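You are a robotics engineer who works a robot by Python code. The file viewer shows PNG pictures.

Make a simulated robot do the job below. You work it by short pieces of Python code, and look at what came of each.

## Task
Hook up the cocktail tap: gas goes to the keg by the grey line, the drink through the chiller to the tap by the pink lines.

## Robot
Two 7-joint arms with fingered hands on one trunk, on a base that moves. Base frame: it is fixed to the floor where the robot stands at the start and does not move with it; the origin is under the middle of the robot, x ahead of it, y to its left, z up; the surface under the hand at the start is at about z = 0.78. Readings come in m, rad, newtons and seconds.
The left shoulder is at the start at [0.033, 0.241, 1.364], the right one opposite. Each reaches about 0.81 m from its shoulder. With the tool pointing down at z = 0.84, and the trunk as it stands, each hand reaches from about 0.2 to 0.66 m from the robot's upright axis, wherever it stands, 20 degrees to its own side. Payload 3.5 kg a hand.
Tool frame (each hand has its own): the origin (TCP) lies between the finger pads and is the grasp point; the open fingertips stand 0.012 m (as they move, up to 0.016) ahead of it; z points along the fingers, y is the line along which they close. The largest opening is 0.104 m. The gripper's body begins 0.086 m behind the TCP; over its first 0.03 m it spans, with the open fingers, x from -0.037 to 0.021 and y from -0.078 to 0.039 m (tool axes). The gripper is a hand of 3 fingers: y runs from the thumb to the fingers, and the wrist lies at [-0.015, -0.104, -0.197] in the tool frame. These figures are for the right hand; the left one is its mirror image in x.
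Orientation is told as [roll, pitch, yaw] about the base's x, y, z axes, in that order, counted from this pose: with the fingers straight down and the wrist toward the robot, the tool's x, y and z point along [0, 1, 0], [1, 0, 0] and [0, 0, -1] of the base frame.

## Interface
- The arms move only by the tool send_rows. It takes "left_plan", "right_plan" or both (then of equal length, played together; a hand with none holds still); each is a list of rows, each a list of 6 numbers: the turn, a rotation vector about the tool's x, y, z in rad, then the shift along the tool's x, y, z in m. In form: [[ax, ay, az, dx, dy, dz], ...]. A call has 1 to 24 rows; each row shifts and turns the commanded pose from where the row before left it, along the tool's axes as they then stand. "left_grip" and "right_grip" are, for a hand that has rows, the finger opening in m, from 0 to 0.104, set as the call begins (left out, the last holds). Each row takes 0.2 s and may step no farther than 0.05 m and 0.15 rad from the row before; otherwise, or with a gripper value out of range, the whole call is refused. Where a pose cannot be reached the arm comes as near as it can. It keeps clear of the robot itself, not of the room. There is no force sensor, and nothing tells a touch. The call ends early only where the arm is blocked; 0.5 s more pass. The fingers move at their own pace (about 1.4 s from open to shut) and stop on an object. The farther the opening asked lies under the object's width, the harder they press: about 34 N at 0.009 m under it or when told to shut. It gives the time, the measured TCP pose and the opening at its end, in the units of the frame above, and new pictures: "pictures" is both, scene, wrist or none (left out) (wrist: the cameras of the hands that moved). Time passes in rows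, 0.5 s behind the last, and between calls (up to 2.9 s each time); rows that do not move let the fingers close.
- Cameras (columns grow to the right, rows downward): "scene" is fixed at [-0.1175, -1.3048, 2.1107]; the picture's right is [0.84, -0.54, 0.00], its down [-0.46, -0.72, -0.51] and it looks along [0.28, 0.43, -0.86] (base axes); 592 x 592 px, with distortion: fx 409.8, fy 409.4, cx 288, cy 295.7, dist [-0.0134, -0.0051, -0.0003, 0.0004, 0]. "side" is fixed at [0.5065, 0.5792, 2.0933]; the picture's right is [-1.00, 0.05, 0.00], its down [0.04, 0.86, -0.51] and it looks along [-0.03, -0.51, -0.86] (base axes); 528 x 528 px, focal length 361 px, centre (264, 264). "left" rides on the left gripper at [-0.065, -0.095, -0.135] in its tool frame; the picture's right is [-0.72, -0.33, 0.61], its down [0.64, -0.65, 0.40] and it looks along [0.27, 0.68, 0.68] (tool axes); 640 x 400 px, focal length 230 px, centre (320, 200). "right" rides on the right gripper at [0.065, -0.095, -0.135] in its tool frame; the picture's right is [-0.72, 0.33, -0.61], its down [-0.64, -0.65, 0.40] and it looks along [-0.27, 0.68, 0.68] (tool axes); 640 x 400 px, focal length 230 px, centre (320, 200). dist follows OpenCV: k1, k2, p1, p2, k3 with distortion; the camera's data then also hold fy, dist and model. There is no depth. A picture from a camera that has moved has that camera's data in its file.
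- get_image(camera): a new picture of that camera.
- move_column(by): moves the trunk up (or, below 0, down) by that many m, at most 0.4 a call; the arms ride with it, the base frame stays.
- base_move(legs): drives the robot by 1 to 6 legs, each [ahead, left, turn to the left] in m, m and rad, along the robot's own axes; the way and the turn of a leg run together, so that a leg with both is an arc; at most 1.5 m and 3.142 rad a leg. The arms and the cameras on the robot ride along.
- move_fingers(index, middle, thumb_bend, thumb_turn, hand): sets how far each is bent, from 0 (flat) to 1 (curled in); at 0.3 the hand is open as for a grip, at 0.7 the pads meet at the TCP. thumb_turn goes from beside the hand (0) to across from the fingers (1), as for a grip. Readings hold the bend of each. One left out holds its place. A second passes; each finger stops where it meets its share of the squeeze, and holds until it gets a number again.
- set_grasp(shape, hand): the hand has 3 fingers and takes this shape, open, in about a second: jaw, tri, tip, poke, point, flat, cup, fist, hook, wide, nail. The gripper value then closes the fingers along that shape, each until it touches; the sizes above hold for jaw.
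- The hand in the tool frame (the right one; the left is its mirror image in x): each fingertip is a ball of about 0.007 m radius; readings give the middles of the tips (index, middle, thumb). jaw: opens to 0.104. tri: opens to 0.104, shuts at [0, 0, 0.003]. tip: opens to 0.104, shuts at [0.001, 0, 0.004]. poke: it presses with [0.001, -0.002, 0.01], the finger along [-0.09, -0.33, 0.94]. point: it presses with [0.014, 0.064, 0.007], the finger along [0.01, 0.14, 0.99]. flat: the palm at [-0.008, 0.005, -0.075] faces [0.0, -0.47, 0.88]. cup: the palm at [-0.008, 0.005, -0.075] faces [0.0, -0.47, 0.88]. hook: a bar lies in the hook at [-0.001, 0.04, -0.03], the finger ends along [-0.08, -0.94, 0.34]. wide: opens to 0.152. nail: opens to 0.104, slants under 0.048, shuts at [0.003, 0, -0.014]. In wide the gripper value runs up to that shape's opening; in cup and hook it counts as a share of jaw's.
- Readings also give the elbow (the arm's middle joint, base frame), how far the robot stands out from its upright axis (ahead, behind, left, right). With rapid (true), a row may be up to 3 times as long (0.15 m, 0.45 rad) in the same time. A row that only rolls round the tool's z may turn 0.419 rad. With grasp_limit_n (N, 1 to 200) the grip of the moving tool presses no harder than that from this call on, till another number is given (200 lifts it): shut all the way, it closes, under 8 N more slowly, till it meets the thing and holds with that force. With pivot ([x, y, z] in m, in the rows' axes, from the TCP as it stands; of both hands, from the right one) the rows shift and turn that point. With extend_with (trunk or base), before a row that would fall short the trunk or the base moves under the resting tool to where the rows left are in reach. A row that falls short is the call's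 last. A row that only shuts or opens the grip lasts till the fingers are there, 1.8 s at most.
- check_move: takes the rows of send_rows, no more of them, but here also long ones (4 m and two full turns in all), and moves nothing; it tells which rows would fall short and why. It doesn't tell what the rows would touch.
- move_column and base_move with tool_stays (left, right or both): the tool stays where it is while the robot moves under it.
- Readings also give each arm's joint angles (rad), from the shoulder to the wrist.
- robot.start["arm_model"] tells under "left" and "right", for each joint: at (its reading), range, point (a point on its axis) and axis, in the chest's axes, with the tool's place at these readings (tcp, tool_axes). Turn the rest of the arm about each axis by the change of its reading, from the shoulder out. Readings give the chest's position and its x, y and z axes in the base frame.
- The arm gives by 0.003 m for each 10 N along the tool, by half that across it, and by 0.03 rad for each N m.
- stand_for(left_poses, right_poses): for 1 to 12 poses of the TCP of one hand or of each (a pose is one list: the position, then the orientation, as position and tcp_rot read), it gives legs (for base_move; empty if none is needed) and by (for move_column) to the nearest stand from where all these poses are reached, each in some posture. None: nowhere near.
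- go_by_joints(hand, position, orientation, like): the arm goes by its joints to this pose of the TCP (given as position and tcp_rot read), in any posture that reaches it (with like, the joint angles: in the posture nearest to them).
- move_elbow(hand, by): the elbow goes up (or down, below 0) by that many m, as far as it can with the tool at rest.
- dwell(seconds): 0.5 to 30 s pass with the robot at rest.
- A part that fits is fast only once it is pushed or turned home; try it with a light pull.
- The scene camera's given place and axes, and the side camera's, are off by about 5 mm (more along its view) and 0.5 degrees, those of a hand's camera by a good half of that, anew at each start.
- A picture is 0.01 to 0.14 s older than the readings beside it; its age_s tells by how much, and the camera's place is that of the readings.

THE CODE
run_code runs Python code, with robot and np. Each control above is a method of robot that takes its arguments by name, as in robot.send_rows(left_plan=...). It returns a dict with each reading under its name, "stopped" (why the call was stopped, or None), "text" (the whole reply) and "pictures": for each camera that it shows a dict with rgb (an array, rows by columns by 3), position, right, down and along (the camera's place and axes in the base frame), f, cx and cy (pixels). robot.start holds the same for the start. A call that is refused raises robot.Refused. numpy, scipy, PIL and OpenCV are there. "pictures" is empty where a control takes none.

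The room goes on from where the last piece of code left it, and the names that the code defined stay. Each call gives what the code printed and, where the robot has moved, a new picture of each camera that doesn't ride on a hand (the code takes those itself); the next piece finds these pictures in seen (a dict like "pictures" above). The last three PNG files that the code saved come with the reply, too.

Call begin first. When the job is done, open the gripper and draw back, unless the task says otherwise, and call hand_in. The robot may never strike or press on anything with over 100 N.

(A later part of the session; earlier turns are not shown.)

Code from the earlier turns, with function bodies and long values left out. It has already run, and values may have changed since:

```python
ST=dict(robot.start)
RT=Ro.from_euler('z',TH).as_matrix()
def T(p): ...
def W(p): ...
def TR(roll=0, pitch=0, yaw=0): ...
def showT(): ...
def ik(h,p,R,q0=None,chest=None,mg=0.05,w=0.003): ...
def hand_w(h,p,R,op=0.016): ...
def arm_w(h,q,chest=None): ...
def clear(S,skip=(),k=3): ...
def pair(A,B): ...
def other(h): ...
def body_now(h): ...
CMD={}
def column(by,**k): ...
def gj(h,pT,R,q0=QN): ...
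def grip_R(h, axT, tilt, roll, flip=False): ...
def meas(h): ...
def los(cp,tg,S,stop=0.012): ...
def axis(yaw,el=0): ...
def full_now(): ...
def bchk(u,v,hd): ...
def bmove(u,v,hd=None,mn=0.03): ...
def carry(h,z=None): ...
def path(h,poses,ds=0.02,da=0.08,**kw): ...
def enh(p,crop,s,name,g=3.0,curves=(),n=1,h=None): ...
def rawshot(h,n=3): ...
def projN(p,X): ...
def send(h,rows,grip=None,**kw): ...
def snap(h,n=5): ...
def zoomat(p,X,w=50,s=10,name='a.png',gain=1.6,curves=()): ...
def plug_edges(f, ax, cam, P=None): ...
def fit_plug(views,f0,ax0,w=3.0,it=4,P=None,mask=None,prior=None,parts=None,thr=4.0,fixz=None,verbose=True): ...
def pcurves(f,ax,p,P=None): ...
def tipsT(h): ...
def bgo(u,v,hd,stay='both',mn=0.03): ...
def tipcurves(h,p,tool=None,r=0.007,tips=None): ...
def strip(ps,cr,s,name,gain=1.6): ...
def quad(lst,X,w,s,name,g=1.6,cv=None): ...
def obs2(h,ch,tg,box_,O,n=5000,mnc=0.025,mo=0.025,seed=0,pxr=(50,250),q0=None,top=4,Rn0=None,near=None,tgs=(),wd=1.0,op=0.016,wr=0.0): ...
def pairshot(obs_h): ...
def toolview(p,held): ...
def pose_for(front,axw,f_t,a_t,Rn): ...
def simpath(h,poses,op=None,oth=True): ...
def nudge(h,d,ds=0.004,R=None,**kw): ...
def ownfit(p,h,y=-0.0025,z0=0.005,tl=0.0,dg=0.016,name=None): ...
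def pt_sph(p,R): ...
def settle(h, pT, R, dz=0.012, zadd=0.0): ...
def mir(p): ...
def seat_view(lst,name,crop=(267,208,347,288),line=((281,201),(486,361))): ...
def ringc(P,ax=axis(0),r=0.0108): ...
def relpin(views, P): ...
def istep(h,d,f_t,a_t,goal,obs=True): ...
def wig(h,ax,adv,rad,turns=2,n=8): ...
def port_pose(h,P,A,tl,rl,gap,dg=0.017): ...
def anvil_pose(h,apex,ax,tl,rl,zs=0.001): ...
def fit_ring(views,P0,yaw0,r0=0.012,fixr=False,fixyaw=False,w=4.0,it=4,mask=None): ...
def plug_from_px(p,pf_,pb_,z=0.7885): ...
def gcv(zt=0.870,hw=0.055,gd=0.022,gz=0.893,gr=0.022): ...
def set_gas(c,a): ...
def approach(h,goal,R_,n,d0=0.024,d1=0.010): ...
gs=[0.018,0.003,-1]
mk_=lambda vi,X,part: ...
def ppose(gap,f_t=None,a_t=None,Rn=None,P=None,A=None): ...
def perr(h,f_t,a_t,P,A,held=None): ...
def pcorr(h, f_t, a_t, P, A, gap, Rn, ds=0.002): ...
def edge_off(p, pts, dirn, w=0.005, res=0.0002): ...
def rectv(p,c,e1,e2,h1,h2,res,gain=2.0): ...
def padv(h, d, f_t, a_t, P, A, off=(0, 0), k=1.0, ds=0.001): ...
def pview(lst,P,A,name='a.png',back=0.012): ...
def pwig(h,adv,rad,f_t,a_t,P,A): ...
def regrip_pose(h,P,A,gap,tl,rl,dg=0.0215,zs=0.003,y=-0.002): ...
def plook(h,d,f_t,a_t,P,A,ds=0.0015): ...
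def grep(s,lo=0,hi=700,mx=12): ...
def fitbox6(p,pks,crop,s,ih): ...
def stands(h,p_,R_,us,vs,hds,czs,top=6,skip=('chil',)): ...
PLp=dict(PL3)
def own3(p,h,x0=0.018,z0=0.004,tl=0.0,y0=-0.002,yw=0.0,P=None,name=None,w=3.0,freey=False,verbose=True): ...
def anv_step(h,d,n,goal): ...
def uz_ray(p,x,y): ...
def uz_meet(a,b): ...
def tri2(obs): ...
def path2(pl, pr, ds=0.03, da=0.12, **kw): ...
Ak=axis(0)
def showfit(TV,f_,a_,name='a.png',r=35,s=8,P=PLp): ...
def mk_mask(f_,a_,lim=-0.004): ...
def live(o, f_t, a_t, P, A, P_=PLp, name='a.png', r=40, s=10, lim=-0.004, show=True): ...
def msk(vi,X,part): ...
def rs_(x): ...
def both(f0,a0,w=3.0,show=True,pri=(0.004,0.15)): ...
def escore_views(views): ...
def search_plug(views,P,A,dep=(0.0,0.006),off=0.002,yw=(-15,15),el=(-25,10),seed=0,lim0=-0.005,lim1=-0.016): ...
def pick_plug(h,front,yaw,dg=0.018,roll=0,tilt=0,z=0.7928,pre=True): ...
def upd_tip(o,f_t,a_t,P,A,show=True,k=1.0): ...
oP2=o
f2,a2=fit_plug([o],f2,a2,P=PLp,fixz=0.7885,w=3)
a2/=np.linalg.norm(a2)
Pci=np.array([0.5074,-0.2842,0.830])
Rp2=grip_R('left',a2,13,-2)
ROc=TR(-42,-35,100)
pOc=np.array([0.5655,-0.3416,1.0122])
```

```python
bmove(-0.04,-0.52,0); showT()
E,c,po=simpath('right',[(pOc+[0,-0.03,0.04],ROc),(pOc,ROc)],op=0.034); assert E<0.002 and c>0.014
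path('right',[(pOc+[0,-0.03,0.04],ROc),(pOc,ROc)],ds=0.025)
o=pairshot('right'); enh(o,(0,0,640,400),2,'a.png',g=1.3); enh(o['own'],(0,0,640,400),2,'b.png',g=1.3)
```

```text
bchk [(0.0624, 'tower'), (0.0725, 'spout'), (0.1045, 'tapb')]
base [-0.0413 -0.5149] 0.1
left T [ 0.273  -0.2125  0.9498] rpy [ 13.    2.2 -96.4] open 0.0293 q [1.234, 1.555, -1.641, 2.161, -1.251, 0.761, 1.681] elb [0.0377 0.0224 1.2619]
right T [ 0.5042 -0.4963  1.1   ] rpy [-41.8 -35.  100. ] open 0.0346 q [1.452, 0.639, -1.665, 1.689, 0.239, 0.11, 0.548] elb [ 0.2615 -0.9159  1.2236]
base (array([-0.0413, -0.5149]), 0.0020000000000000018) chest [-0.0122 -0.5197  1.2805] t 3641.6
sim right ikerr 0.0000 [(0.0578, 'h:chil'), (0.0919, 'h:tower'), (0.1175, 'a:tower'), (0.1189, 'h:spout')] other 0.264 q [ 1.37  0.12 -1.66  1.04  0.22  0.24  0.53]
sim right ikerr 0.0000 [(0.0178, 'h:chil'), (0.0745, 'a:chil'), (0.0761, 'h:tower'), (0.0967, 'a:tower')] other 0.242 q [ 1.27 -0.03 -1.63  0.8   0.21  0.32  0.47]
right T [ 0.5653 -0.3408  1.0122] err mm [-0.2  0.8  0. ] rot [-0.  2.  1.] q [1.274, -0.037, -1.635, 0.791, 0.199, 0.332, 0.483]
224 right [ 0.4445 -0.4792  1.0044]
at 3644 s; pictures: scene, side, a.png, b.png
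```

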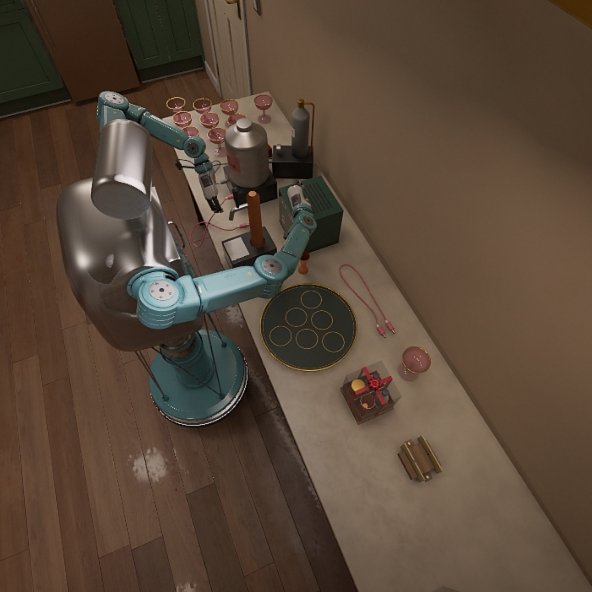

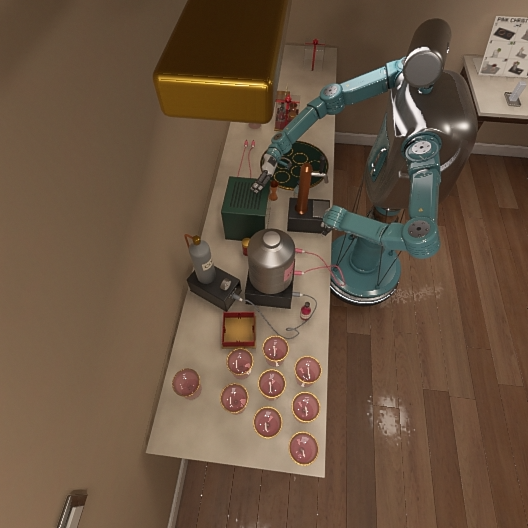

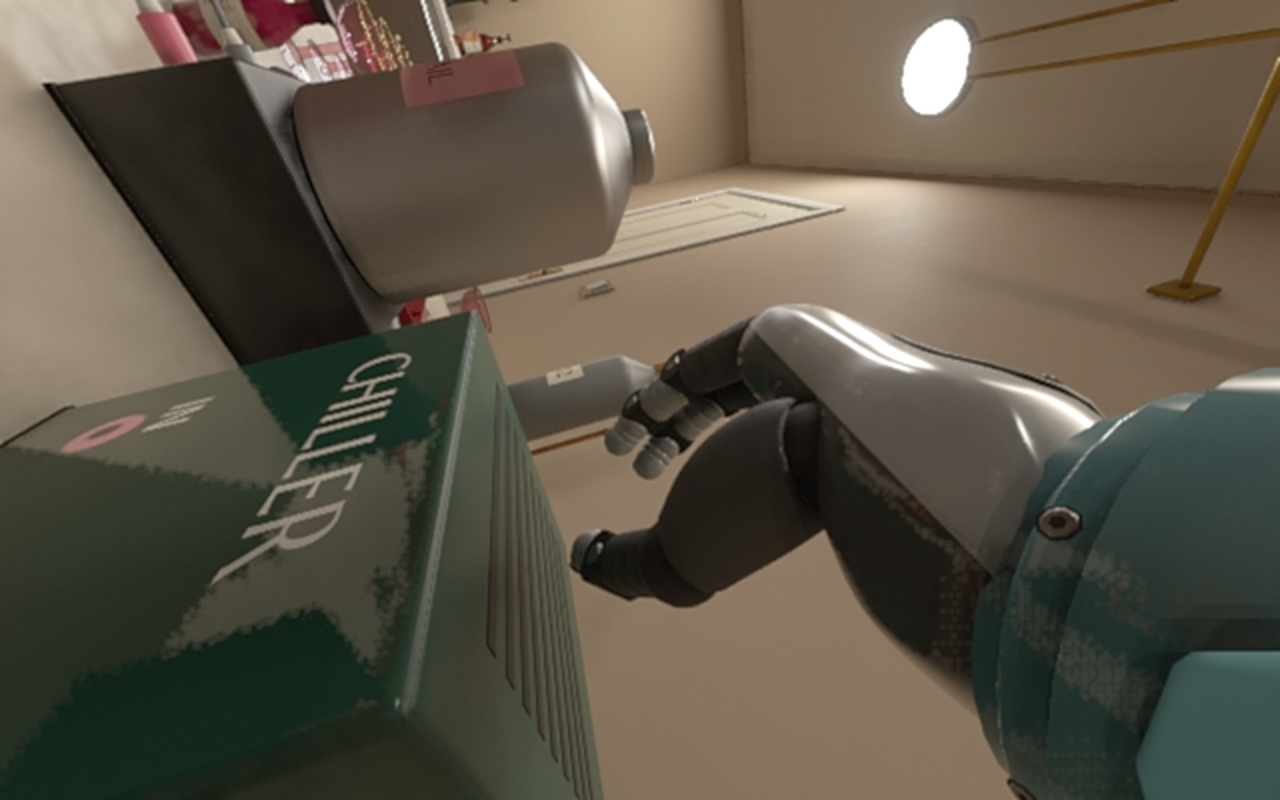

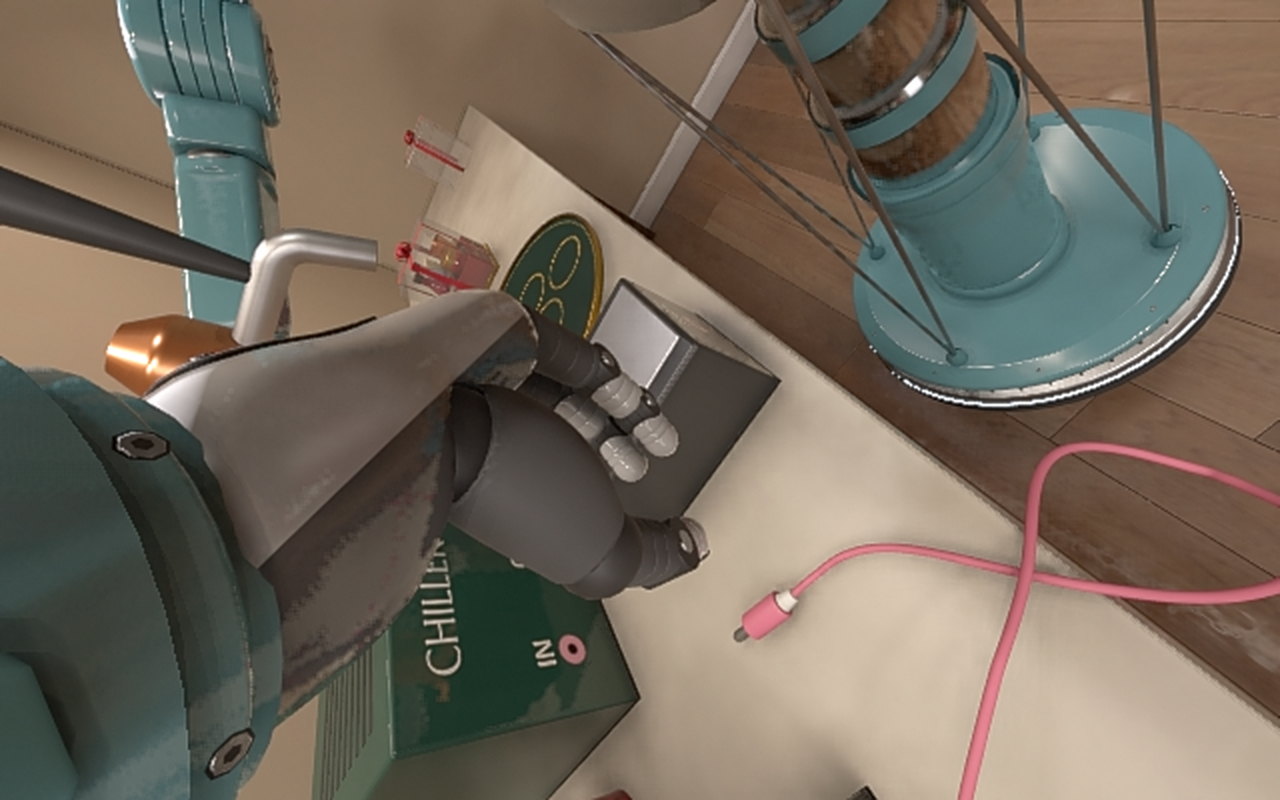

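```python
oC=o; print(projN(o,np.array([W(Pci)]))[0],projN(o['own'],np.array([W(Pci)]))[0])
Pci1,yy=fit_ring([o,o['own']],Pci,0,fixr=True)
Pci1,_=fit_ring([o,o['own']],Pci,0,fixr=True,fixyaw=True)
f2,a2=fit_plug([o['own']],f2,a2,P=PLp,fixz=0.7885,w=3); a2[2]=0; a2/=np.linalg.norm(a2); y2=np.degrees(np.arctan2(a2[1],a2[0]))
f3,a3=fit_plug([o['own'],oP2],f2,a2,P=PLp,w=3)
Rp2=grip_R('left',a2,13,-2); pk2=f2-0.0175*a2-T(Rp2@[0,-0.001,0.004]); pk2[2]=0.7945; print(pk2)
print(simpath('left',[(pk2+[-0.02,0,0.06],Rp2),(pk2+[0,0,0.024],Rp2),(pk2,Rp2)],op=0.028))
tp=np.array(ST['left_fingertips']); print((pk2+ (Rp2@tp.T).T@RT))
```

```text
[[ 51.5497 213.5284]] [[286.4733 323.78  ]]
ring [ 0.5089 -0.285   0.8301] yaw 0.2 r 0.0120 n 120 mad 0.13
ring [ 0.5089 -0.285   0.8301] yaw 0.0 r 0.0120 n 120 mad 0.13
plug front [ 0.3772 -0.2114  0.7885] yaw -6.2 el -0.0 n 54 mad 0.27
plug front [ 0.3709 -0.2083  0.7963] yaw -8.9 el -7.8 n 106 mad 0.17
[ 0.3587 -0.2105  0.7945]
sim left ikerr 0.0000 [(0.0352, 'a:keg'), (0.0384, 'h:keg'), (0.0575, 'h:kegb'), (0.0614, 'h:table')] other 0.215 q [ 1.1   1.23 -1.67  1.73 -1.12  0.66  1.44]
sim left ikerr 0.0000 [(0.0183, 'a:keg'), (0.0215, 'h:keg'), (0.0254, 'h:table'), (0.043, 'h:kegb')] other 0.214 q [ 1.03  1.12 -1.64  1.55 -1.05  0.66  1.33]
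sim left ikerr 0.0000 [(0.0014, 'h:table'), (0.0183, 'a:keg'), (0.0215, 'h:keg'), (0.0244, 'h:apron')] other 0.219 q [ 0.98  1.07 -1.63  1.47 -1.01  0.64  1.25]
(np.float64(2.4945854922927782e-05), 0.0014, 0.21448390742479984)
[[ 0.3484 -0.2304  0.7879]
 [ 0.3665 -0.2322  0.7917]
 [ 0.3616 -0.1895  0.7918]]
at 3644 s; pictures: none, as the robot has not moved
```

```python
Pci=Pci1.copy()
path('left',[(pk2+[-0.02,0,0.06],Rp2)],ds=0.03)
settle('left',pk2,Rp2)
k=rawshot('left',3); gs[:]=[0.0175,0.004,13]; own3(k,'left',*gs,P=PLp,name='a.png',freey=True)
f3,a3=fit_plug([k],f2,a2,P=PLp,fixz=0.7885,w=3,mask=lambda vi,X,part: part in('pin','tip','front') or (part=='bar' and (X-f2)@a2>-0.018))
t,Rm=meas('left'); print('front in tool',Rm.T@(W(f3)-t),Rm.T@W(a3), 'centre',Rm.T@(W(f3-0.0175*a3)-t))
```

```text
left T [ 0.3379 -0.2095  0.8545] err mm [-0.9  1.   0. ] rot [ 3. -2. -4.] q [1.094, 1.239, -1.658, 1.738, -1.133, 0.665, 1.45]
left T [ 0.3575 -0.2097  0.8079] err mm [-1.3  0.8  1.4] rot [ 2. -0. -4.] q [1.002, 1.101, -1.627, 1.517, -1.04, 0.656, 1.295]
 e [-0.8  0.8  1.9] [ 3. -1. -4.]
left T [ 0.3586 -0.2095  0.7954] err mm [-1.   1.8  2.8] rot [-6. -1.  1.] q [0.967, 1.07, -1.613, 1.466, -1.005, 0.651, 1.25]
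 at [0.3 0.7 0.6] z 0.7951296996914593
left dg 0.0142 z 0.0014 tilt 11.8 y -0.0053 n 28 mad 0.19
plug front [ 0.3769 -0.2104  0.7885] yaw -6.8 el 0.0 n 21 mad 0.27
front in tool [ 0.0159 -0.0011  0.0105] [0.9747 0.0133 0.2233] centre [-0.0012 -0.0013  0.0066]
at 3649 s; pictures: scene, side, a.png
```

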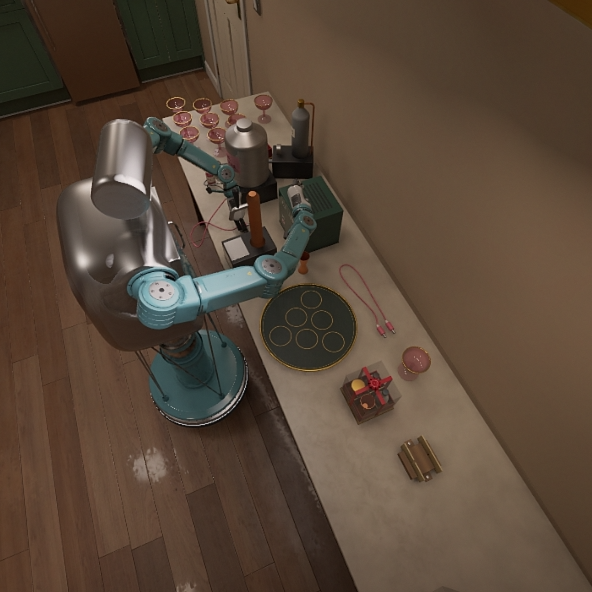

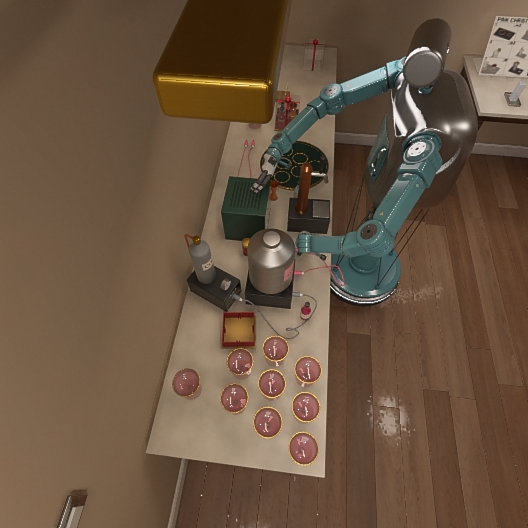

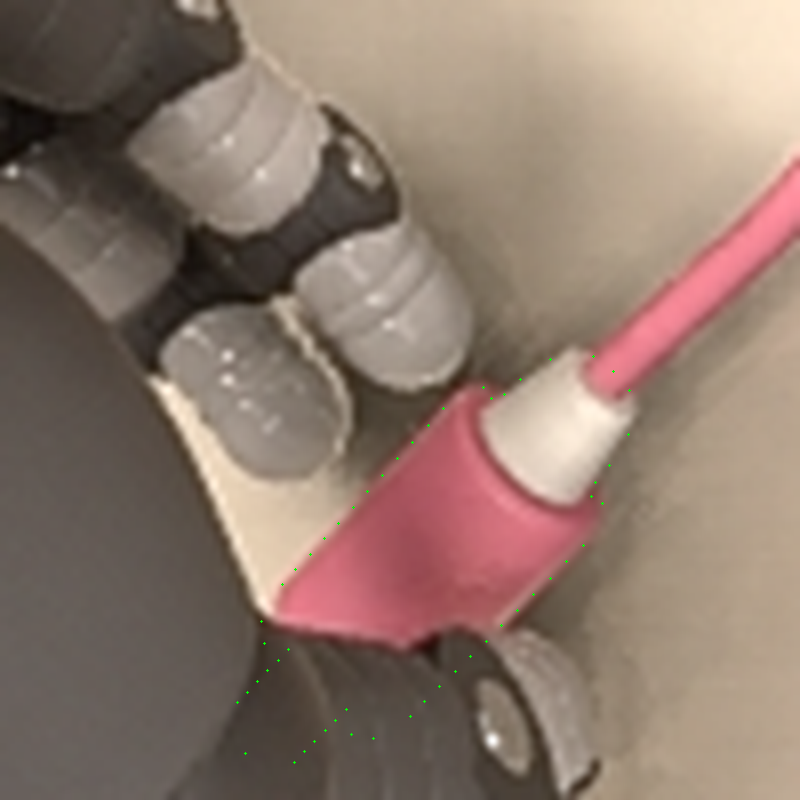

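```python
nudge('left',[0,0,-0.0005],ds=0.001)
send('left',[[0]*6]*10,grip=0.0,grasp_limit_n=3); print(ST['left_opening'],ST['left_fingertips'])
nudge('left',[-0.004,0,0.002],ds=0.004); nudge('left',[-0.051,-0.004,0.0],ds=0.008)
k=rawshot('left',3); gs[:]=[0.016,0.003,13]; own3(k,'left',*gs,P=PLp)
send('left',[[0]*6]*2,grip=0.028); nudge('left',[-0.004,0,0.02],ds=0.008)
k=snap('left'); f3,a3=fit_plug([k],f2+[-0.055,-0.004,0],a2,P=PLp,fixz=0.7885,w=5); showfit([k],f3,a3,r=60,s=6)
```

```text
left T [ 0.3585 -0.2111  0.7943] err mm [-1.1  0.2  2.2] rot [-6.  1.  1.] q [0.967, 1.066, -1.611, 1.461, -1.004, 0.653, 1.25]
0.0128 [[-0.0092, 0.0138, 0.0054], [0.0087, 0.0132, 0.0035], [0.0, -0.0161, 0.0028]]
left T [ 0.3559 -0.2094  0.7948] err mm [0.4 1.9 0.7] rot [-3.  2.  2.] q [0.967, 1.079, -1.614, 1.48, -1.011, 0.644, 1.257]
left T [ 0.3057 -0.2123  0.7951] err mm [1.1 3.1 1. ] rot [-3.  1.  2.] q [0.922, 1.194, -1.66, 1.674, -1.082, 0.527, 1.307]
left dg 0.0185 z 0.0061 tilt 8.7 y -0.0020 n 25 mad 0.43
left T [ 0.302  -0.2129  0.8158] err mm [1.4 2.4 1.7] rot [-3. -0. -0.] q [0.962, 1.244, -1.667, 1.752, -1.127, 0.545, 1.377]
225 left [ 0.2198 -0.1128  0.9384]
plug front [ 0.3223 -0.2114  0.7885] yaw -10.3 el 0.1 n 48 mad 0.36
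at 3659 s; pictures: scene, side, a.png
```

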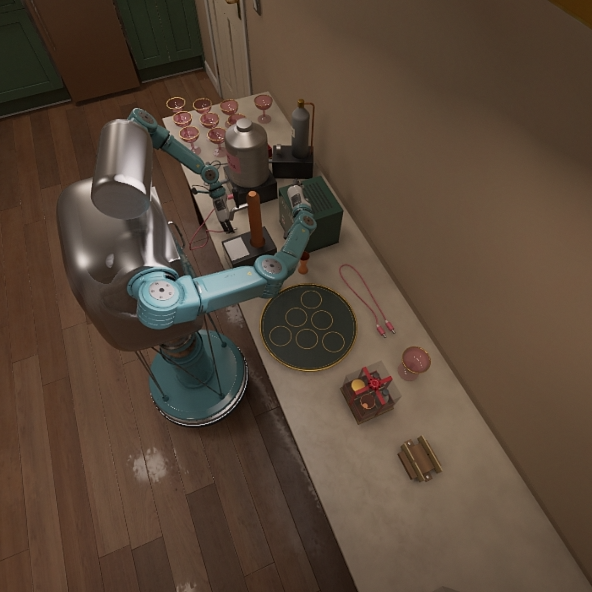

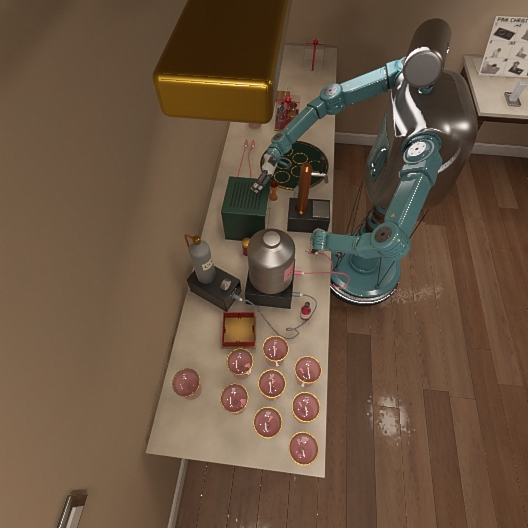

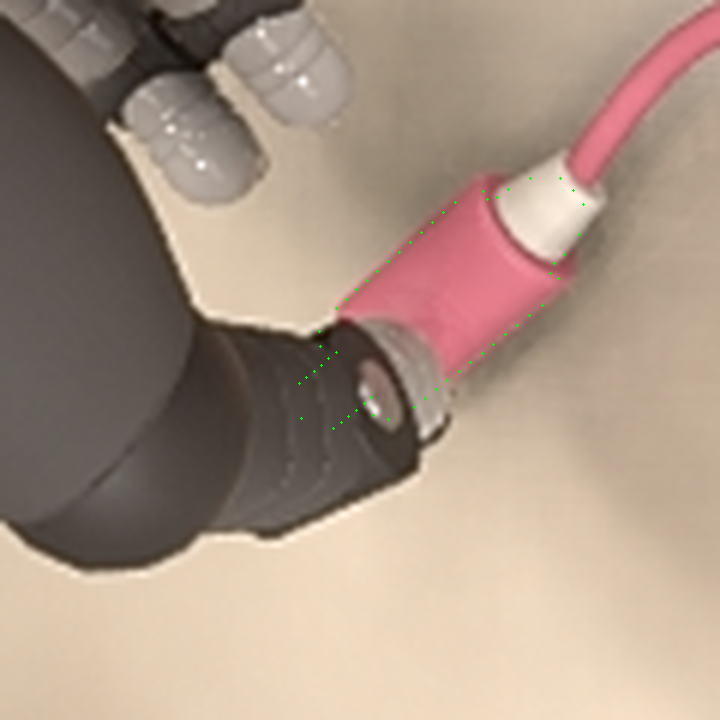

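```python
f3=f3-0.003*a3
def rear_fit(k,f,a,w=3): return fit_plug([k],f,a,P=PLp,fixz=0.7885,w=w,mask=lambda vi,X,part: part in('pin','tip','front') or (part=='bar' and (X-f)@a>-0.012))
f3,a3=rear_fit(k,f3,a3); y3=np.degrees(np.arctan2(a3[1],a3[0]))
pk,Rp=pick_plug('left',f3,y3,dg=0.0185)
k=rawshot('left',3); f4,a4=rear_fit(k,f3,a3); showfit([k],f4-0.015*a4*0,a4,r=60,s=6)
t,Rm=meas('left'); print('front in tool',Rm.T@(W(f4)-t),Rm.T@W(a4)); gs[:]=[0.018,0.006,0]; own3(k,'left',*gs,P=PLp)
```

```text
plug front [ 0.3218 -0.2106  0.7885] yaw -9.0 el 0.0 n 25 mad 0.42
sim left ikerr 0.0000 [(0.0218, 'a:keg'), (0.0242, 'h:table'), (0.0251, 'h:keg'), (0.0472, 'h:apron')] other 0.229 q [ 1.03  1.13 -1.67  1.57 -1.04  0.85  1.42]
at pick [(0.0014, 'table'), (0.0244, 'apron'), (0.0251, 'keg'), (0.0519, 'kegb')]
left T [ 0.3036 -0.2089  0.8056] err mm [0.4 0.3 0.8] rot [-2. -2. -4.] q [1.042, 1.101, -1.702, 1.515, -1.002, 0.836, 1.367]
 e [0.8 0.8 1. ] [-2. -1. -4.]
left T [ 0.3034 -0.2106  0.7915] err mm [ 0.9 -0.6 -0.3] rot [-4. -3. -1.] q [1.011, 1.075, -1.698, 1.478, -0.99, 0.815, 1.342]
 at [ 1.  -0.6 -0.6] z 0.7921784510363143
left T [ 0.3031 -0.2108  0.7912] err mm [ 0.6 -0.7  0.4] rot [-4. -3. -1.] q [1.011, 1.075, -1.698, 1.477, -0.988, 0.815, 1.342]
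plug front [ 0.3217 -0.2104  0.7885] yaw -8.6 el 0.0 n 27 mad 0.55
front in tool [ 0.0175 -0.0023  0.0035] [ 1.     -0.0021  0.0018]
left dg 0.0170 z 0.0025 tilt -2.2 y -0.0020 n 27 mad 0.36
at 3663 s; pictures: scene, side, a.png
```

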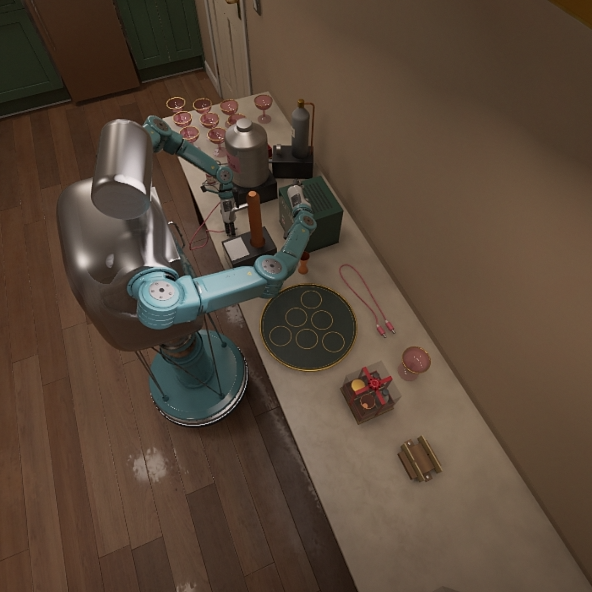

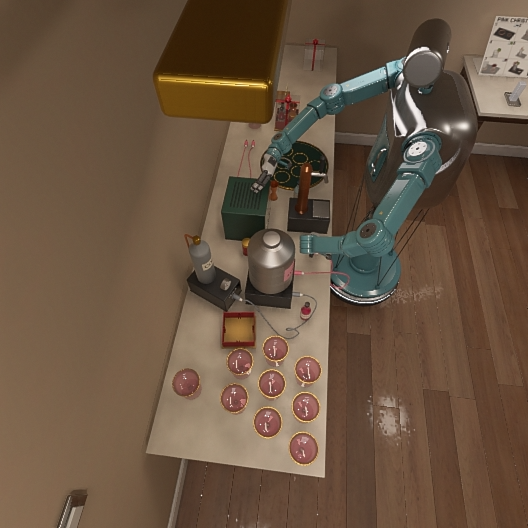

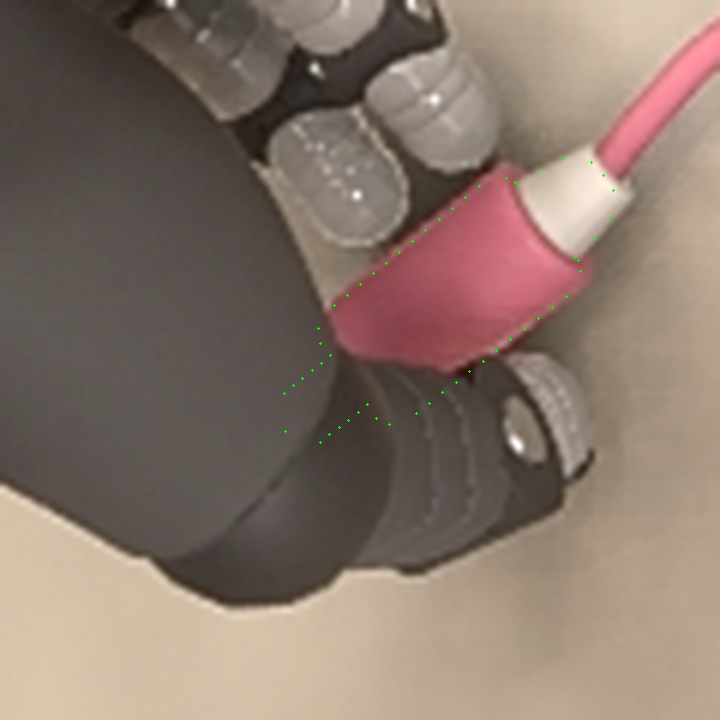

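```python
nudge('left',[0,0,0.002],ds=0.002); nudge('left',-0.0033*a4,ds=0.002); nudge('left',[0,0,-0.002],ds=0.002)
send('left',[[0]*6]*12,grip=0.0,grasp_limit_n=3); k=rawshot('left',3); gs[:]=[0.0185,0.003,0]; own3(k,'left',*gs,P=PLp); print(ST['left_opening'],ST['left_fingertips'])
nudge('left',[0,0,0.02],ds=0.007); k=rawshot('left',3); own3(k,'left',*gs,P=PLp,name='a.png'); print(ST['left_opening'],ST['left_fingertips'])
pAn,RAn,nA=anvil_pose('left',(0.30,-0.324,0.875),axis(0),11,42,zs=0.001)
print(simpath('left',[((0.30,-0.23,0.88),CMD['left'][1]),((0.30,-0.27,0.915),RAn),(pAn+0.03*nA,RAn),(pAn,RAn)],op=0.016))
```

```text
left T [ 0.3035 -0.2096  0.7936] err mm [1.  0.5 0.8] rot [-4. -3. -1.] q [1.014, 1.08, -1.7, 1.485, -0.993, 0.815, 1.349]
left T [ 0.3011 -0.2083  0.7928] err mm [ 1.8  1.3 -0. ] rot [-4. -3. -1.] q [1.009, 1.086, -1.7, 1.491, -0.993, 0.812, 1.344]
left T [ 0.3005 -0.2093  0.7921] err mm [1.3 0.3 1.3] rot [-4. -3. -1.] q [1.007, 1.084, -1.698, 1.487, -0.991, 0.812, 1.342]
left dg 0.0199 z 0.0038 tilt -0.2 y -0.0020 n 24 mad 0.30
0.0115 [[-0.0091, 0.012, 0.004], [0.0082, 0.0115, 0.0043], [0.0003, -0.0165, 0.0029]]
left T [ 0.2983 -0.2086  0.8125] err mm [-1.   1.   1.7] rot [-4. -3. -1.] q [1.047, 1.131, -1.7, 1.562, -1.019, 0.827, 1.396]
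left dg 0.0192 z 0.0042 tilt 0.9 y -0.0020 n 25 mad 0.15
0.0113 [[-0.0091, 0.012, 0.004], [0.0082, 0.0115, 0.0043], [0.0003, -0.0165, 0.0029]]
sim left ikerr 0.0000 [(0.031, 'a:keg'), (0.0344, 'h:keg'), (0.0548, 'h:table'), (0.0548, 'h:tapb')] other 0.207 q [ 1.19  1.22 -1.69  1.79 -1.12  0.88  1.64]
sim left ikerr 0.0000 [(0.033, 'a:keg'), (0.0363, 'h:keg'), (0.0526, 'h:tapb'), (0.066, 'a:kegn')] other 0.212 q [ 0.71  1.26 -1.42  1.58 -0.07  1.01  0.67]
sim left ikerr 0.0000 [(0.0308, 'h:tapb'), (0.0589, 'h:tower'), (0.0615, 'a:keg'), (0.0646, 'h:keg')] other 0.191 q [ 0.7   1.21 -1.43  1.62 -0.08  0.93  0.66]
sim left ikerr 0.0000 [(0.0063, 'h:tapb'), (0.0455, 'h:tower'), (0.0693, 'a:keg'), (0.0725, 'h:keg')] other 0.183 q [ 0.68  1.14 -1.44  1.59 -0.08  0.89  0.63]
(np.float64(3.4007488711067554e-05), 0.0063, 0.18283200622552262)
at 3669 s; pictures: scene, side, a.png
```

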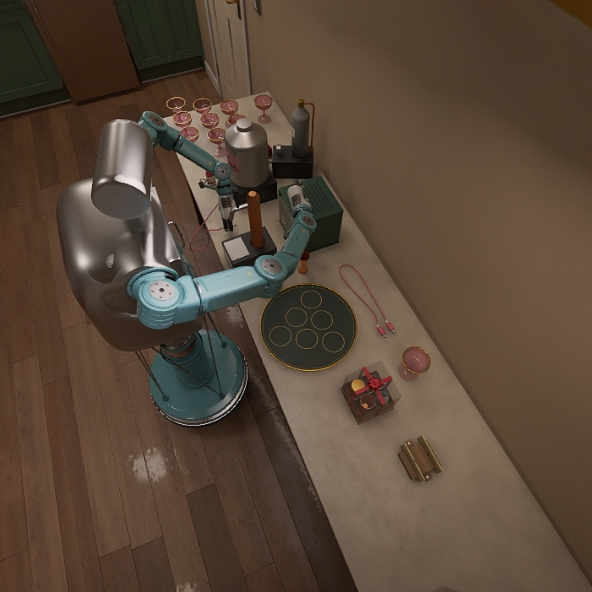

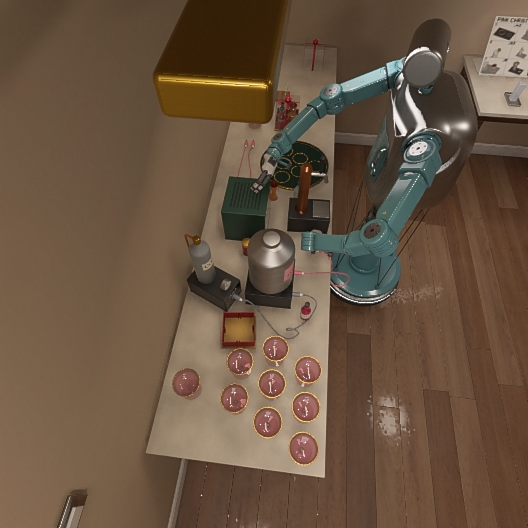

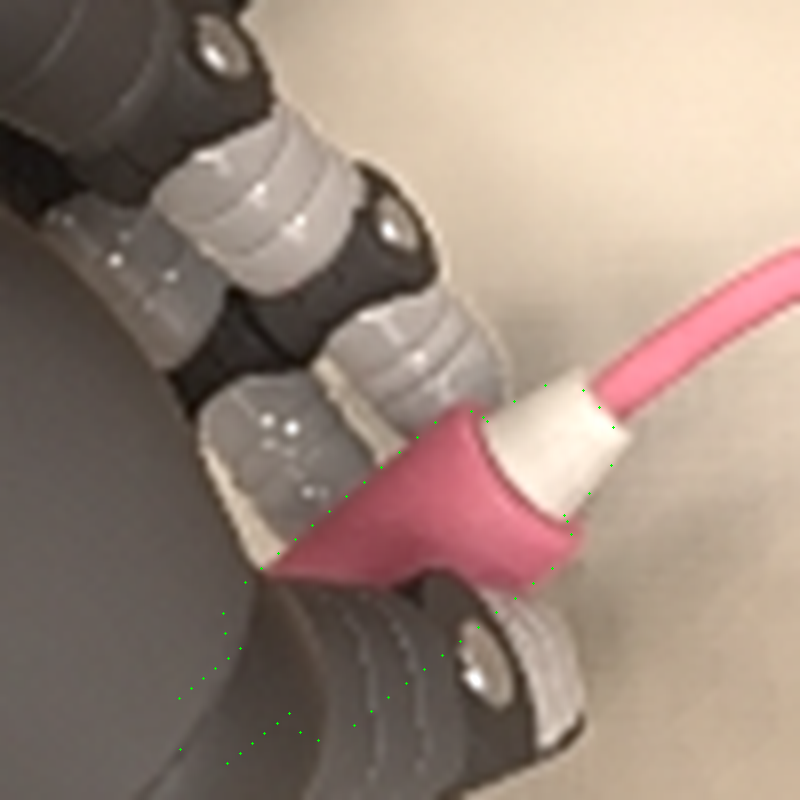

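```python
path('left',[((0.30,-0.23,0.88),CMD['left'][1]),((0.30,-0.27,0.915),RAn)],ds=0.03,da=0.14)
k=rawshot('left',3); own3(k,'left',*gs,P=PLp)
approach('left',pAn,RAn,nA,d0=0.03,d1=0.011)
KS=[]
for d in (0.003,0.002,0.0015,0.001,0.001,0.001,0.001):
    anv_step('left',d,nA,pAn)
    if gs[1]<0.0024: break
k=KS[-1]; own3(k,'left',*gs,P=PLp,name='a.png')
```

```text
left T [ 0.3011 -0.2675  0.9156] err mm [1.1 2.5 0.6] rot [-2. -3. -1.] q [0.71, 1.257, -1.414, 1.571, -0.073, 1.026, 0.674]
left dg 0.0195 z 0.0041 tilt -0.2 y -0.0020 n 24 mad 0.20
left T [ 0.3004 -0.3071  0.8945] err mm [ 0.6  2.2 -0.5] rot [-1. -3. -3.] q [0.726, 1.176, -1.475, 1.595, -0.056, 0.918, 0.628]
left T [ 0.3    -0.3122  0.8928] err mm [1.7 1.9 1.1] rot [ 0. -5. -4.] q [0.721, 1.166, -1.473, 1.597, -0.058, 0.904, 0.625]
 off mm [0.7 7.6 8.5] along n 11.5
left T [ 0.2987 -0.3143  0.8891] err mm [ 0.3  1.9 -0.4] rot [-2. -5. -4.] q [0.714, 1.157, -1.473, 1.593, -0.056, 0.901, 0.618]
left dg 0.0189 z 0.0042 tilt 1.8 y -0.0020 n 24 mad 0.20
  along n 7.4 side [-0.6  0.1 -0.1] lag 1.0 0.012 [[-0.0091, 0.012, 0.004], [0.0079, 0.0111, 0.0043], [-0.0026, -0.018, 0.0034]]
left T [ 0.2996 -0.3148  0.8878] err mm [ 1.2  2.7 -0.2] rot [ 0. -7. -0.] q [0.714, 1.154, -1.473, 1.593, -0.058, 0.897, 0.618]
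left dg 0.0200 z 0.0039 tilt 4.8 y -0.0020 n 25 mad 0.20
  along n 6.4 side [-0.2 -0.6  0.5] lag 2.0 0.0116 [[-0.0091, 0.012, 0.004], [0.0079, 0.0111, 0.0043], [-0.0011, -0.0172, 0.0031]]
left T [ 0.2993 -0.3154  0.8874] err mm [0.9 3.1 0.5] rot [ 0. -7. -0.] q [0.712, 1.154, -1.473, 1.593, -0.058, 0.895, 0.618]
left dg 0.0204 z 0.0033 tilt 6.3 y -0.0020 n 23 mad 0.27
  along n 5.8 side [-0.4 -0.7  0.6] lag 2.9 0.0116 [[-0.0091, 0.012, 0.004], [0.0079, 0.0111, 0.0043], [-0.0011, -0.0172, 0.0031]]
left T [ 0.2987 -0.3186  0.8878] err mm [0.4 0.5 1.6] rot [ 0. -7. -0.] q [0.71, 1.15, -1.473, 1.597, -0.058, 0.89, 0.614]
left dg 0.0217 z 0.0031 tilt 8.8 y -0.0020 n 21 mad 0.23
  along n 3.5 side [ 0.1 -1.1  1. ] lag 1.7 0.0116 [[-0.0091, 0.012, 0.004], [0.0079, 0.0111, 0.0043], [-0.0011, -0.0172, 0.0031]]
left T [ 0.2986 -0.3189  0.8874] err mm [0.3 1.  2. ] rot [ 0. -7. -0.] q [0.709, 1.15, -1.473, 1.595, -0.056, 0.89, 0.614]
left dg 0.0216 z 0.0028 tilt 10.7 y -0.0020 n 23 mad 0.33
  along n 3.2 side [ 0.1 -1.1  1. ] lag 2.3 0.0116 [[-0.0091, 0.012, 0.004], [0.0079, 0.0111, 0.0043], [-0.0011, -0.0172, 0.0031]]
left T [ 0.2974 -0.3192  0.8849] err mm [-1.   1.3  0.2] rot [-2. -6. -4.] q [0.707, 1.143, -1.473, 1.59, -0.056, 0.892, 0.611]
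left dg 0.0219 z 0.0007 tilt 8.7 y -0.0020 n 23 mad 0.27
  along n 1.4 side [-2.2 -1.1  1. ] lag 1.6 0.0115 [[-0.0091, 0.012, 0.004], [0.0079, 0.0118, 0.004], [-0.0011, -0.0172, 0.0031]]
left dg 0.0219 z 0.0007 tilt 8.5 y -0.0020 n 23 mad 0.27
at 3678 s; pictures: scene, side, a.png
```

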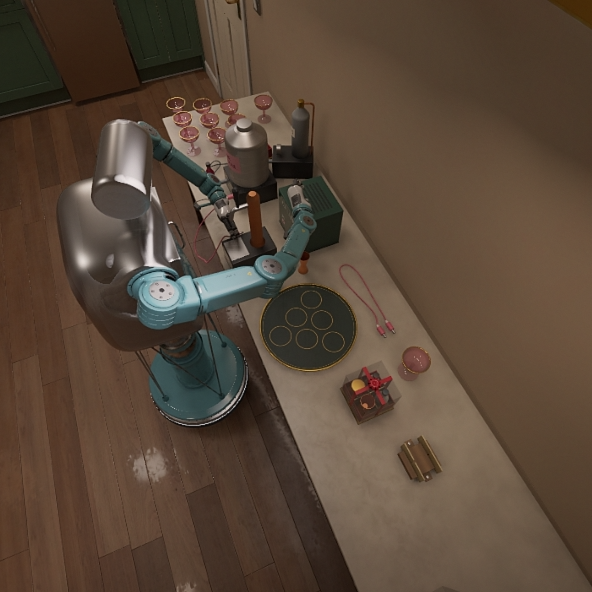

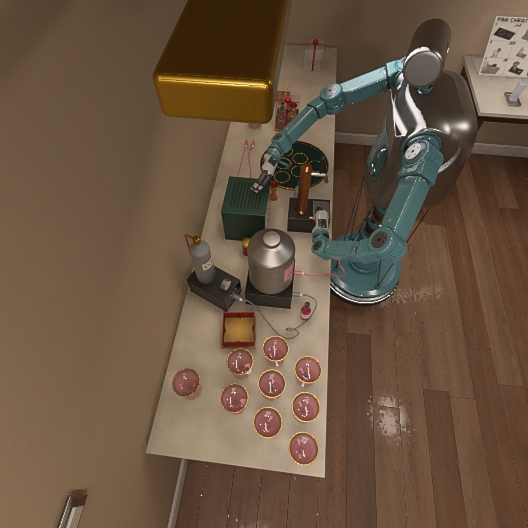

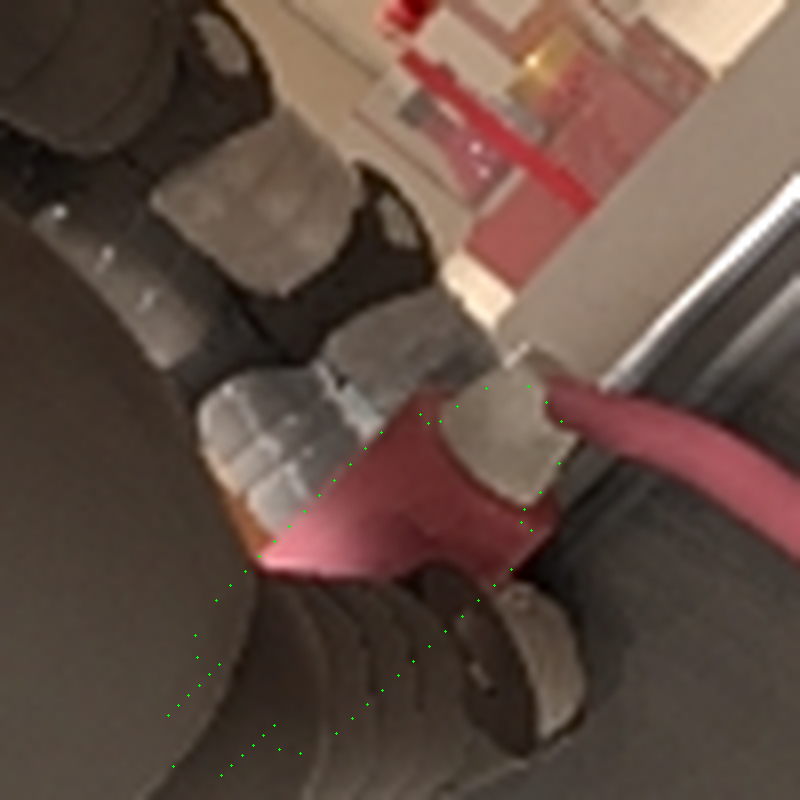

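```python
fP,aP=own3(k,'left',0.019,0.001,11,P=PLp,w=2.0,name='a.png')
ch=(np.array(ST['chest position']),np.array(ST['chest axes']).T); OR=body_now('right'); camO=T(oC['position'])
for fr in [(0.47,-0.285,0.86),(0.47,-0.29,0.90),(0.46,-0.30,0.93),(0.47,-0.31,0.92)]:
  print(fr,projN(oC,np.array([W(np.array(fr))]))[0].round(0),'d %.3f'%np.linalg.norm(camO-fr))
  for rl in (-25,-15,-5,15,25):
    p_,R_=pose_for(np.array(fr),Ak,fP,aP,grip_R('left',Ak,11,rl)); q,e=ik('left',W(p_),R_,[1.49,0.61,-2.18,1.18,-0.64,0.54,1.45],ch)
    S=np.vstack([hand_w('left',W(p_),R_,0.014),arm_w('left',q,ch)]); print('   ',rl,round(e,4),q.round(2),clear(S)[0],'pair %.3f'%pair(S,OR),'los %.4f'%los(W(camO),W(np.array(fr)+[0.007,0,0]),S,0.008))
```

```text
left dg 0.0178 z 0.0004 tilt 8.8 y -0.0020 n 25 mad 0.42
(0.47, -0.285, 0.86) [[ 57. 158.]] d 0.243
    -25 0.0002 [ 1.77  0.46 -2.52  1.46 -1.15  0.47  2.19] (0.0049, 'tapb') pair 0.042 los -0.0006
    -15 0.0001 [ 1.75  0.55 -2.52  1.44 -0.74  0.41  1.75] (0.0068, 'tapb') pair 0.058 los -0.0005
    -5 0.0 [ 1.6   0.72 -2.27  1.38 -0.67  0.53  1.53] (0.009, 'tapb') pair 0.078 los -0.0005
    15 0.0001 [ 1.28  0.82 -1.89  1.16 -0.36  0.81  1.08] (-0.0189, 'keg') pair 0.101 los 0.0012
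    25 0.0001 [ 1.16  0.78 -1.77  0.98 -0.2   1.01  0.92] (-0.0442, 'keg') pair 0.107 los 0.0022
(0.47, -0.29, 0.9) [[115. 146.]] d 0.218
    -25 0.0002 [ 1.88  0.48 -2.52  1.55 -1.14  0.52  2.23] (0.0205, 'tapb') pair 0.034 los -0.0012
    -15 0.0001 [ 1.86  0.58 -2.52  1.53 -0.81  0.46  1.85] (0.0243, 'tapb') pair 0.051 los -0.0011
    -5 0.0 [ 1.73  0.74 -2.32  1.48 -0.7   0.54  1.62] (0.0275, 'tapb') pair 0.061 los -0.0005
    15 0.0 [ 1.4   0.88 -1.93  1.3  -0.4   0.78  1.18] (-0.0141, 'keg') pair 0.075 los 0.0014
    25 0.0001 [ 1.26  0.86 -1.81  1.15 -0.23  0.95  1.01] (-0.0395, 'keg') pair 0.083 los 0.0026
(0.46, -0.3, 0.93) [[147. 124.]] d 0.195
    -25 0.0002 [ 1.97  0.5  -2.52  1.65 -1.18  0.55  2.31] (0.0168, 'tower') pair 0.037 los 0.0005
    -15 0.0001 [ 1.95  0.6  -2.52  1.64 -0.89  0.47  1.98] (0.0218, 'tower') pair 0.045 los 0.0007
    -5 0.0001 [ 1.85  0.75 -2.38  1.6  -0.72  0.52  1.7 ] (0.0291, 'tower') pair 0.053 los 0.0014
    15 0.0 [ 1.5   0.93 -1.98  1.44 -0.44  0.73  1.28] (0.0003, 'keg') pair 0.065 los 0.0031
    25 0.0001 [ 1.34  0.94 -1.84  1.32 -0.26  0.87  1.09] (-0.0268, 'keg') pair 0.073 los 0.0040
(0.47, -0.31, 0.92) [[133. 146.]] d 0.191
    -25 0.0002 [ 1.93  0.44 -2.52  1.58 -1.13  0.54  2.28] (0.0236, 'tower') pair 0.024 los -0.0027
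    -15 0.0001 [ 1.92  0.54 -2.52  1.58 -0.83  0.46  1.94] (0.0264, 'tower') pair 0.035 los -0.0026
    -5 0.0001 [ 1.8   0.7  -2.36  1.54 -0.7   0.51  1.69] (0.0314, 'tower') pair 0.044 los -0.0012
    15 0.0 [ 1.46  0.88 -1.96  1.38 -0.43  0.73  1.27] (0.0056, 'keg') pair 0.057 los 0.0011
    25 0.0001 [ 1.32  0.88 -1.82  1.26 -0.26  0.88  1.08] (-0.0202, 'keg') pair 0.064 los 0.0023
at 3678 s; pictures: a.png
```

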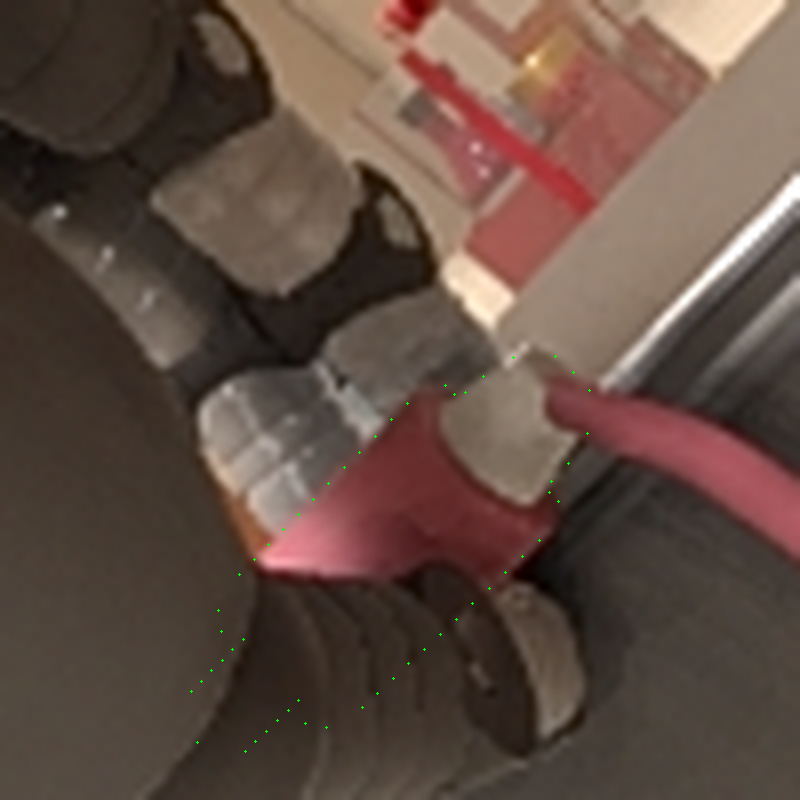

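```python
def cal_views(h,lst,f_t,a_t,tl,mn=0.012,mo=0.025):
    out=[]
    for fr,rl in lst:
        p_,R_=pose_for(np.array(fr),Ak,f_t,a_t,grip_R(h,Ak,tl,rl))
        E,c,po=simpath(h,[(p_,R_)],op=0.014); assert E<0.002 and c>mn and po>mo
        path(h,[(p_,R_)],ds=0.03,da=0.14); o=pairshot(other(h)); out.append(o); own3(o['own'],h,*gs,P=PLp,w=2.0)
    return out
Rm5=grip_R('left',Ak,10,-3)
pp=[(pAn+0.02*nA,RAn),((0.31,-0.265,0.94),RAn),((0.35,-0.255,0.96),Rm5)]
E,c,po=simpath('left',pp,op=0.014); assert E<0.002 and po>0.03
send('left',[[0]*6],grip=0.0,grasp_limit_n=5)
path('left',pp[:1],ds=0.007); path('left',pp[1:],ds=0.03,da=0.14)
k=rawshot('left',3); fP,aP=own3(k,'left',*gs,P=PLp,w=2.0)
CS=cal_views('left',[((0.452,-0.275,0.985),-2),((0.458,-0.29,0.935),-5),((0.462,-0.28,0.895),-20)],fP,aP,10)
fP,aP=own3(CS[-1]['own'],'left',*gs,P=PLp,w=2.0); print(fP,aP,fP+0.0148*aP)
TV=[toolview(o,o['held']) for o in CS]
f1,a1=fit_plug(TV,fP+[0,0,0.002],aP,P=PLp,mask=mk_mask(fP,aP),prior=(0.005,0.2),w=5); print(f1,a1,f1+0.0148*a1)
showfit(TV,f1,a1,r=40)
```

```text
sim left ikerr 0.0000 [(0.0128, 'h:tapb'), (0.0509, 'h:tower'), (0.0681, 'a:keg'), (0.0713, 'h:keg')] other 0.187 q [ 0.72  1.19 -1.47  1.61 -0.06  0.91  0.64]
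sim left ikerr 0.0000 [(0.0474, 'a:keg'), (0.0488, 'h:tapb'), (0.0505, 'h:keg'), (0.0667, 'h:tower')] other 0.196 q [ 0.79  1.3  -1.45  1.62 -0.07  1.02  0.73]
sim left ikerr 0.0001 [(0.0387, 'a:keg'), (0.0418, 'h:keg'), (0.0526, 'h:tower'), (0.0657, 'h:spout')] other 0.146 q [ 1.31  1.28 -1.58  2.01 -1.36  0.83  2.04]
left T [ 0.3008 -0.3047  0.9   ] err mm [1.  1.3 1.3] rot [-1. -3.  0.] q [0.726, 1.187, -1.466, 1.6, -0.061, 0.923, 0.641]
left T [ 0.3501 -0.2546  0.9614] err mm [0.1 0.4 1.4] rot [ 1. -1. -0.] q [1.323, 1.276, -1.59, 1.997, -1.356, 0.829, 2.039]
left dg 0.0177 z 0.0008 tilt 10.7 y -0.0020 n 26 mad 0.31
sim left ikerr 0.0000 [(0.04, 'h:tower'), (0.0544, 'h:chil'), (0.0561, 'h:spout'), (0.076, 'a:keg')] other 0.064 q [ 1.39  1.05 -1.53  1.71 -1.26  0.93  1.99]
left T [ 0.4324 -0.2756  0.9875] err mm [-1.8  1.4  1.8] rot [0. 0. 3.] q [1.422, 1.051, -1.562, 1.707, -1.243, 0.923, 1.979]
226 right [ 0.4445 -0.4792  1.0044]
left dg 0.0175 z 0.0008 tilt 10.6 y -0.0020 n 25 mad 0.33
sim left ikerr 0.0000 [(0.0334, 'h:tower'), (0.0467, 'h:chil'), (0.0515, 'h:tapb'), (0.0597, 'h:spout')] other 0.058 q [ 1.36  0.95 -1.62  1.63 -1.34  0.84  2.01]
left T [ 0.4373 -0.2911  0.9363] err mm [-2.9  1.   0.7] rot [-3. -1. -1.] q [1.358, 0.962, -1.613, 1.656, -1.351, 0.841, 2.019]
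227 right [ 0.4445 -0.4793  1.0044]
left dg 0.0184 z 0.0008 tilt 7.7 y -0.0020 n 25 mad 0.18
sim left ikerr 0.0000 [(0.017, 'h:tapb'), (0.0305, 'h:tower'), (0.0427, 'h:chil'), (0.0579, 'a:tower')] other 0.059 q [ 1.39  0.82 -1.74  1.6  -1.65  0.9   2.25]
left T [ 0.4434 -0.281   0.8946] err mm [-0.8  1.1 -0.5] rot [-4. -4. -0.] q [1.391, 0.822, -1.74, 1.6, -1.646, 0.897, 2.248]
228 right [ 0.4445 -0.4792  1.0044]
left dg 0.0182 z 0.0011 tilt 12.1 y -0.0020 n 23 mad 0.21
left dg 0.0182 z 0.0010 tilt 11.6 y -0.0020 n 24 mad 0.19
[ 0.0178 -0.002   0.0047] [0.9797 0.     0.2007] [ 0.0323 -0.002   0.0077]
plug front [ 0.0176 -0.0054  0.0073] yaw -0.1 el 9.9 n 49 mad 0.27
[ 0.0176 -0.0054  0.0073] [ 0.9852 -0.0016  0.1716] [ 0.0322 -0.0054  0.0098]
at 3686 s; pictures: scene, side, a.png
```

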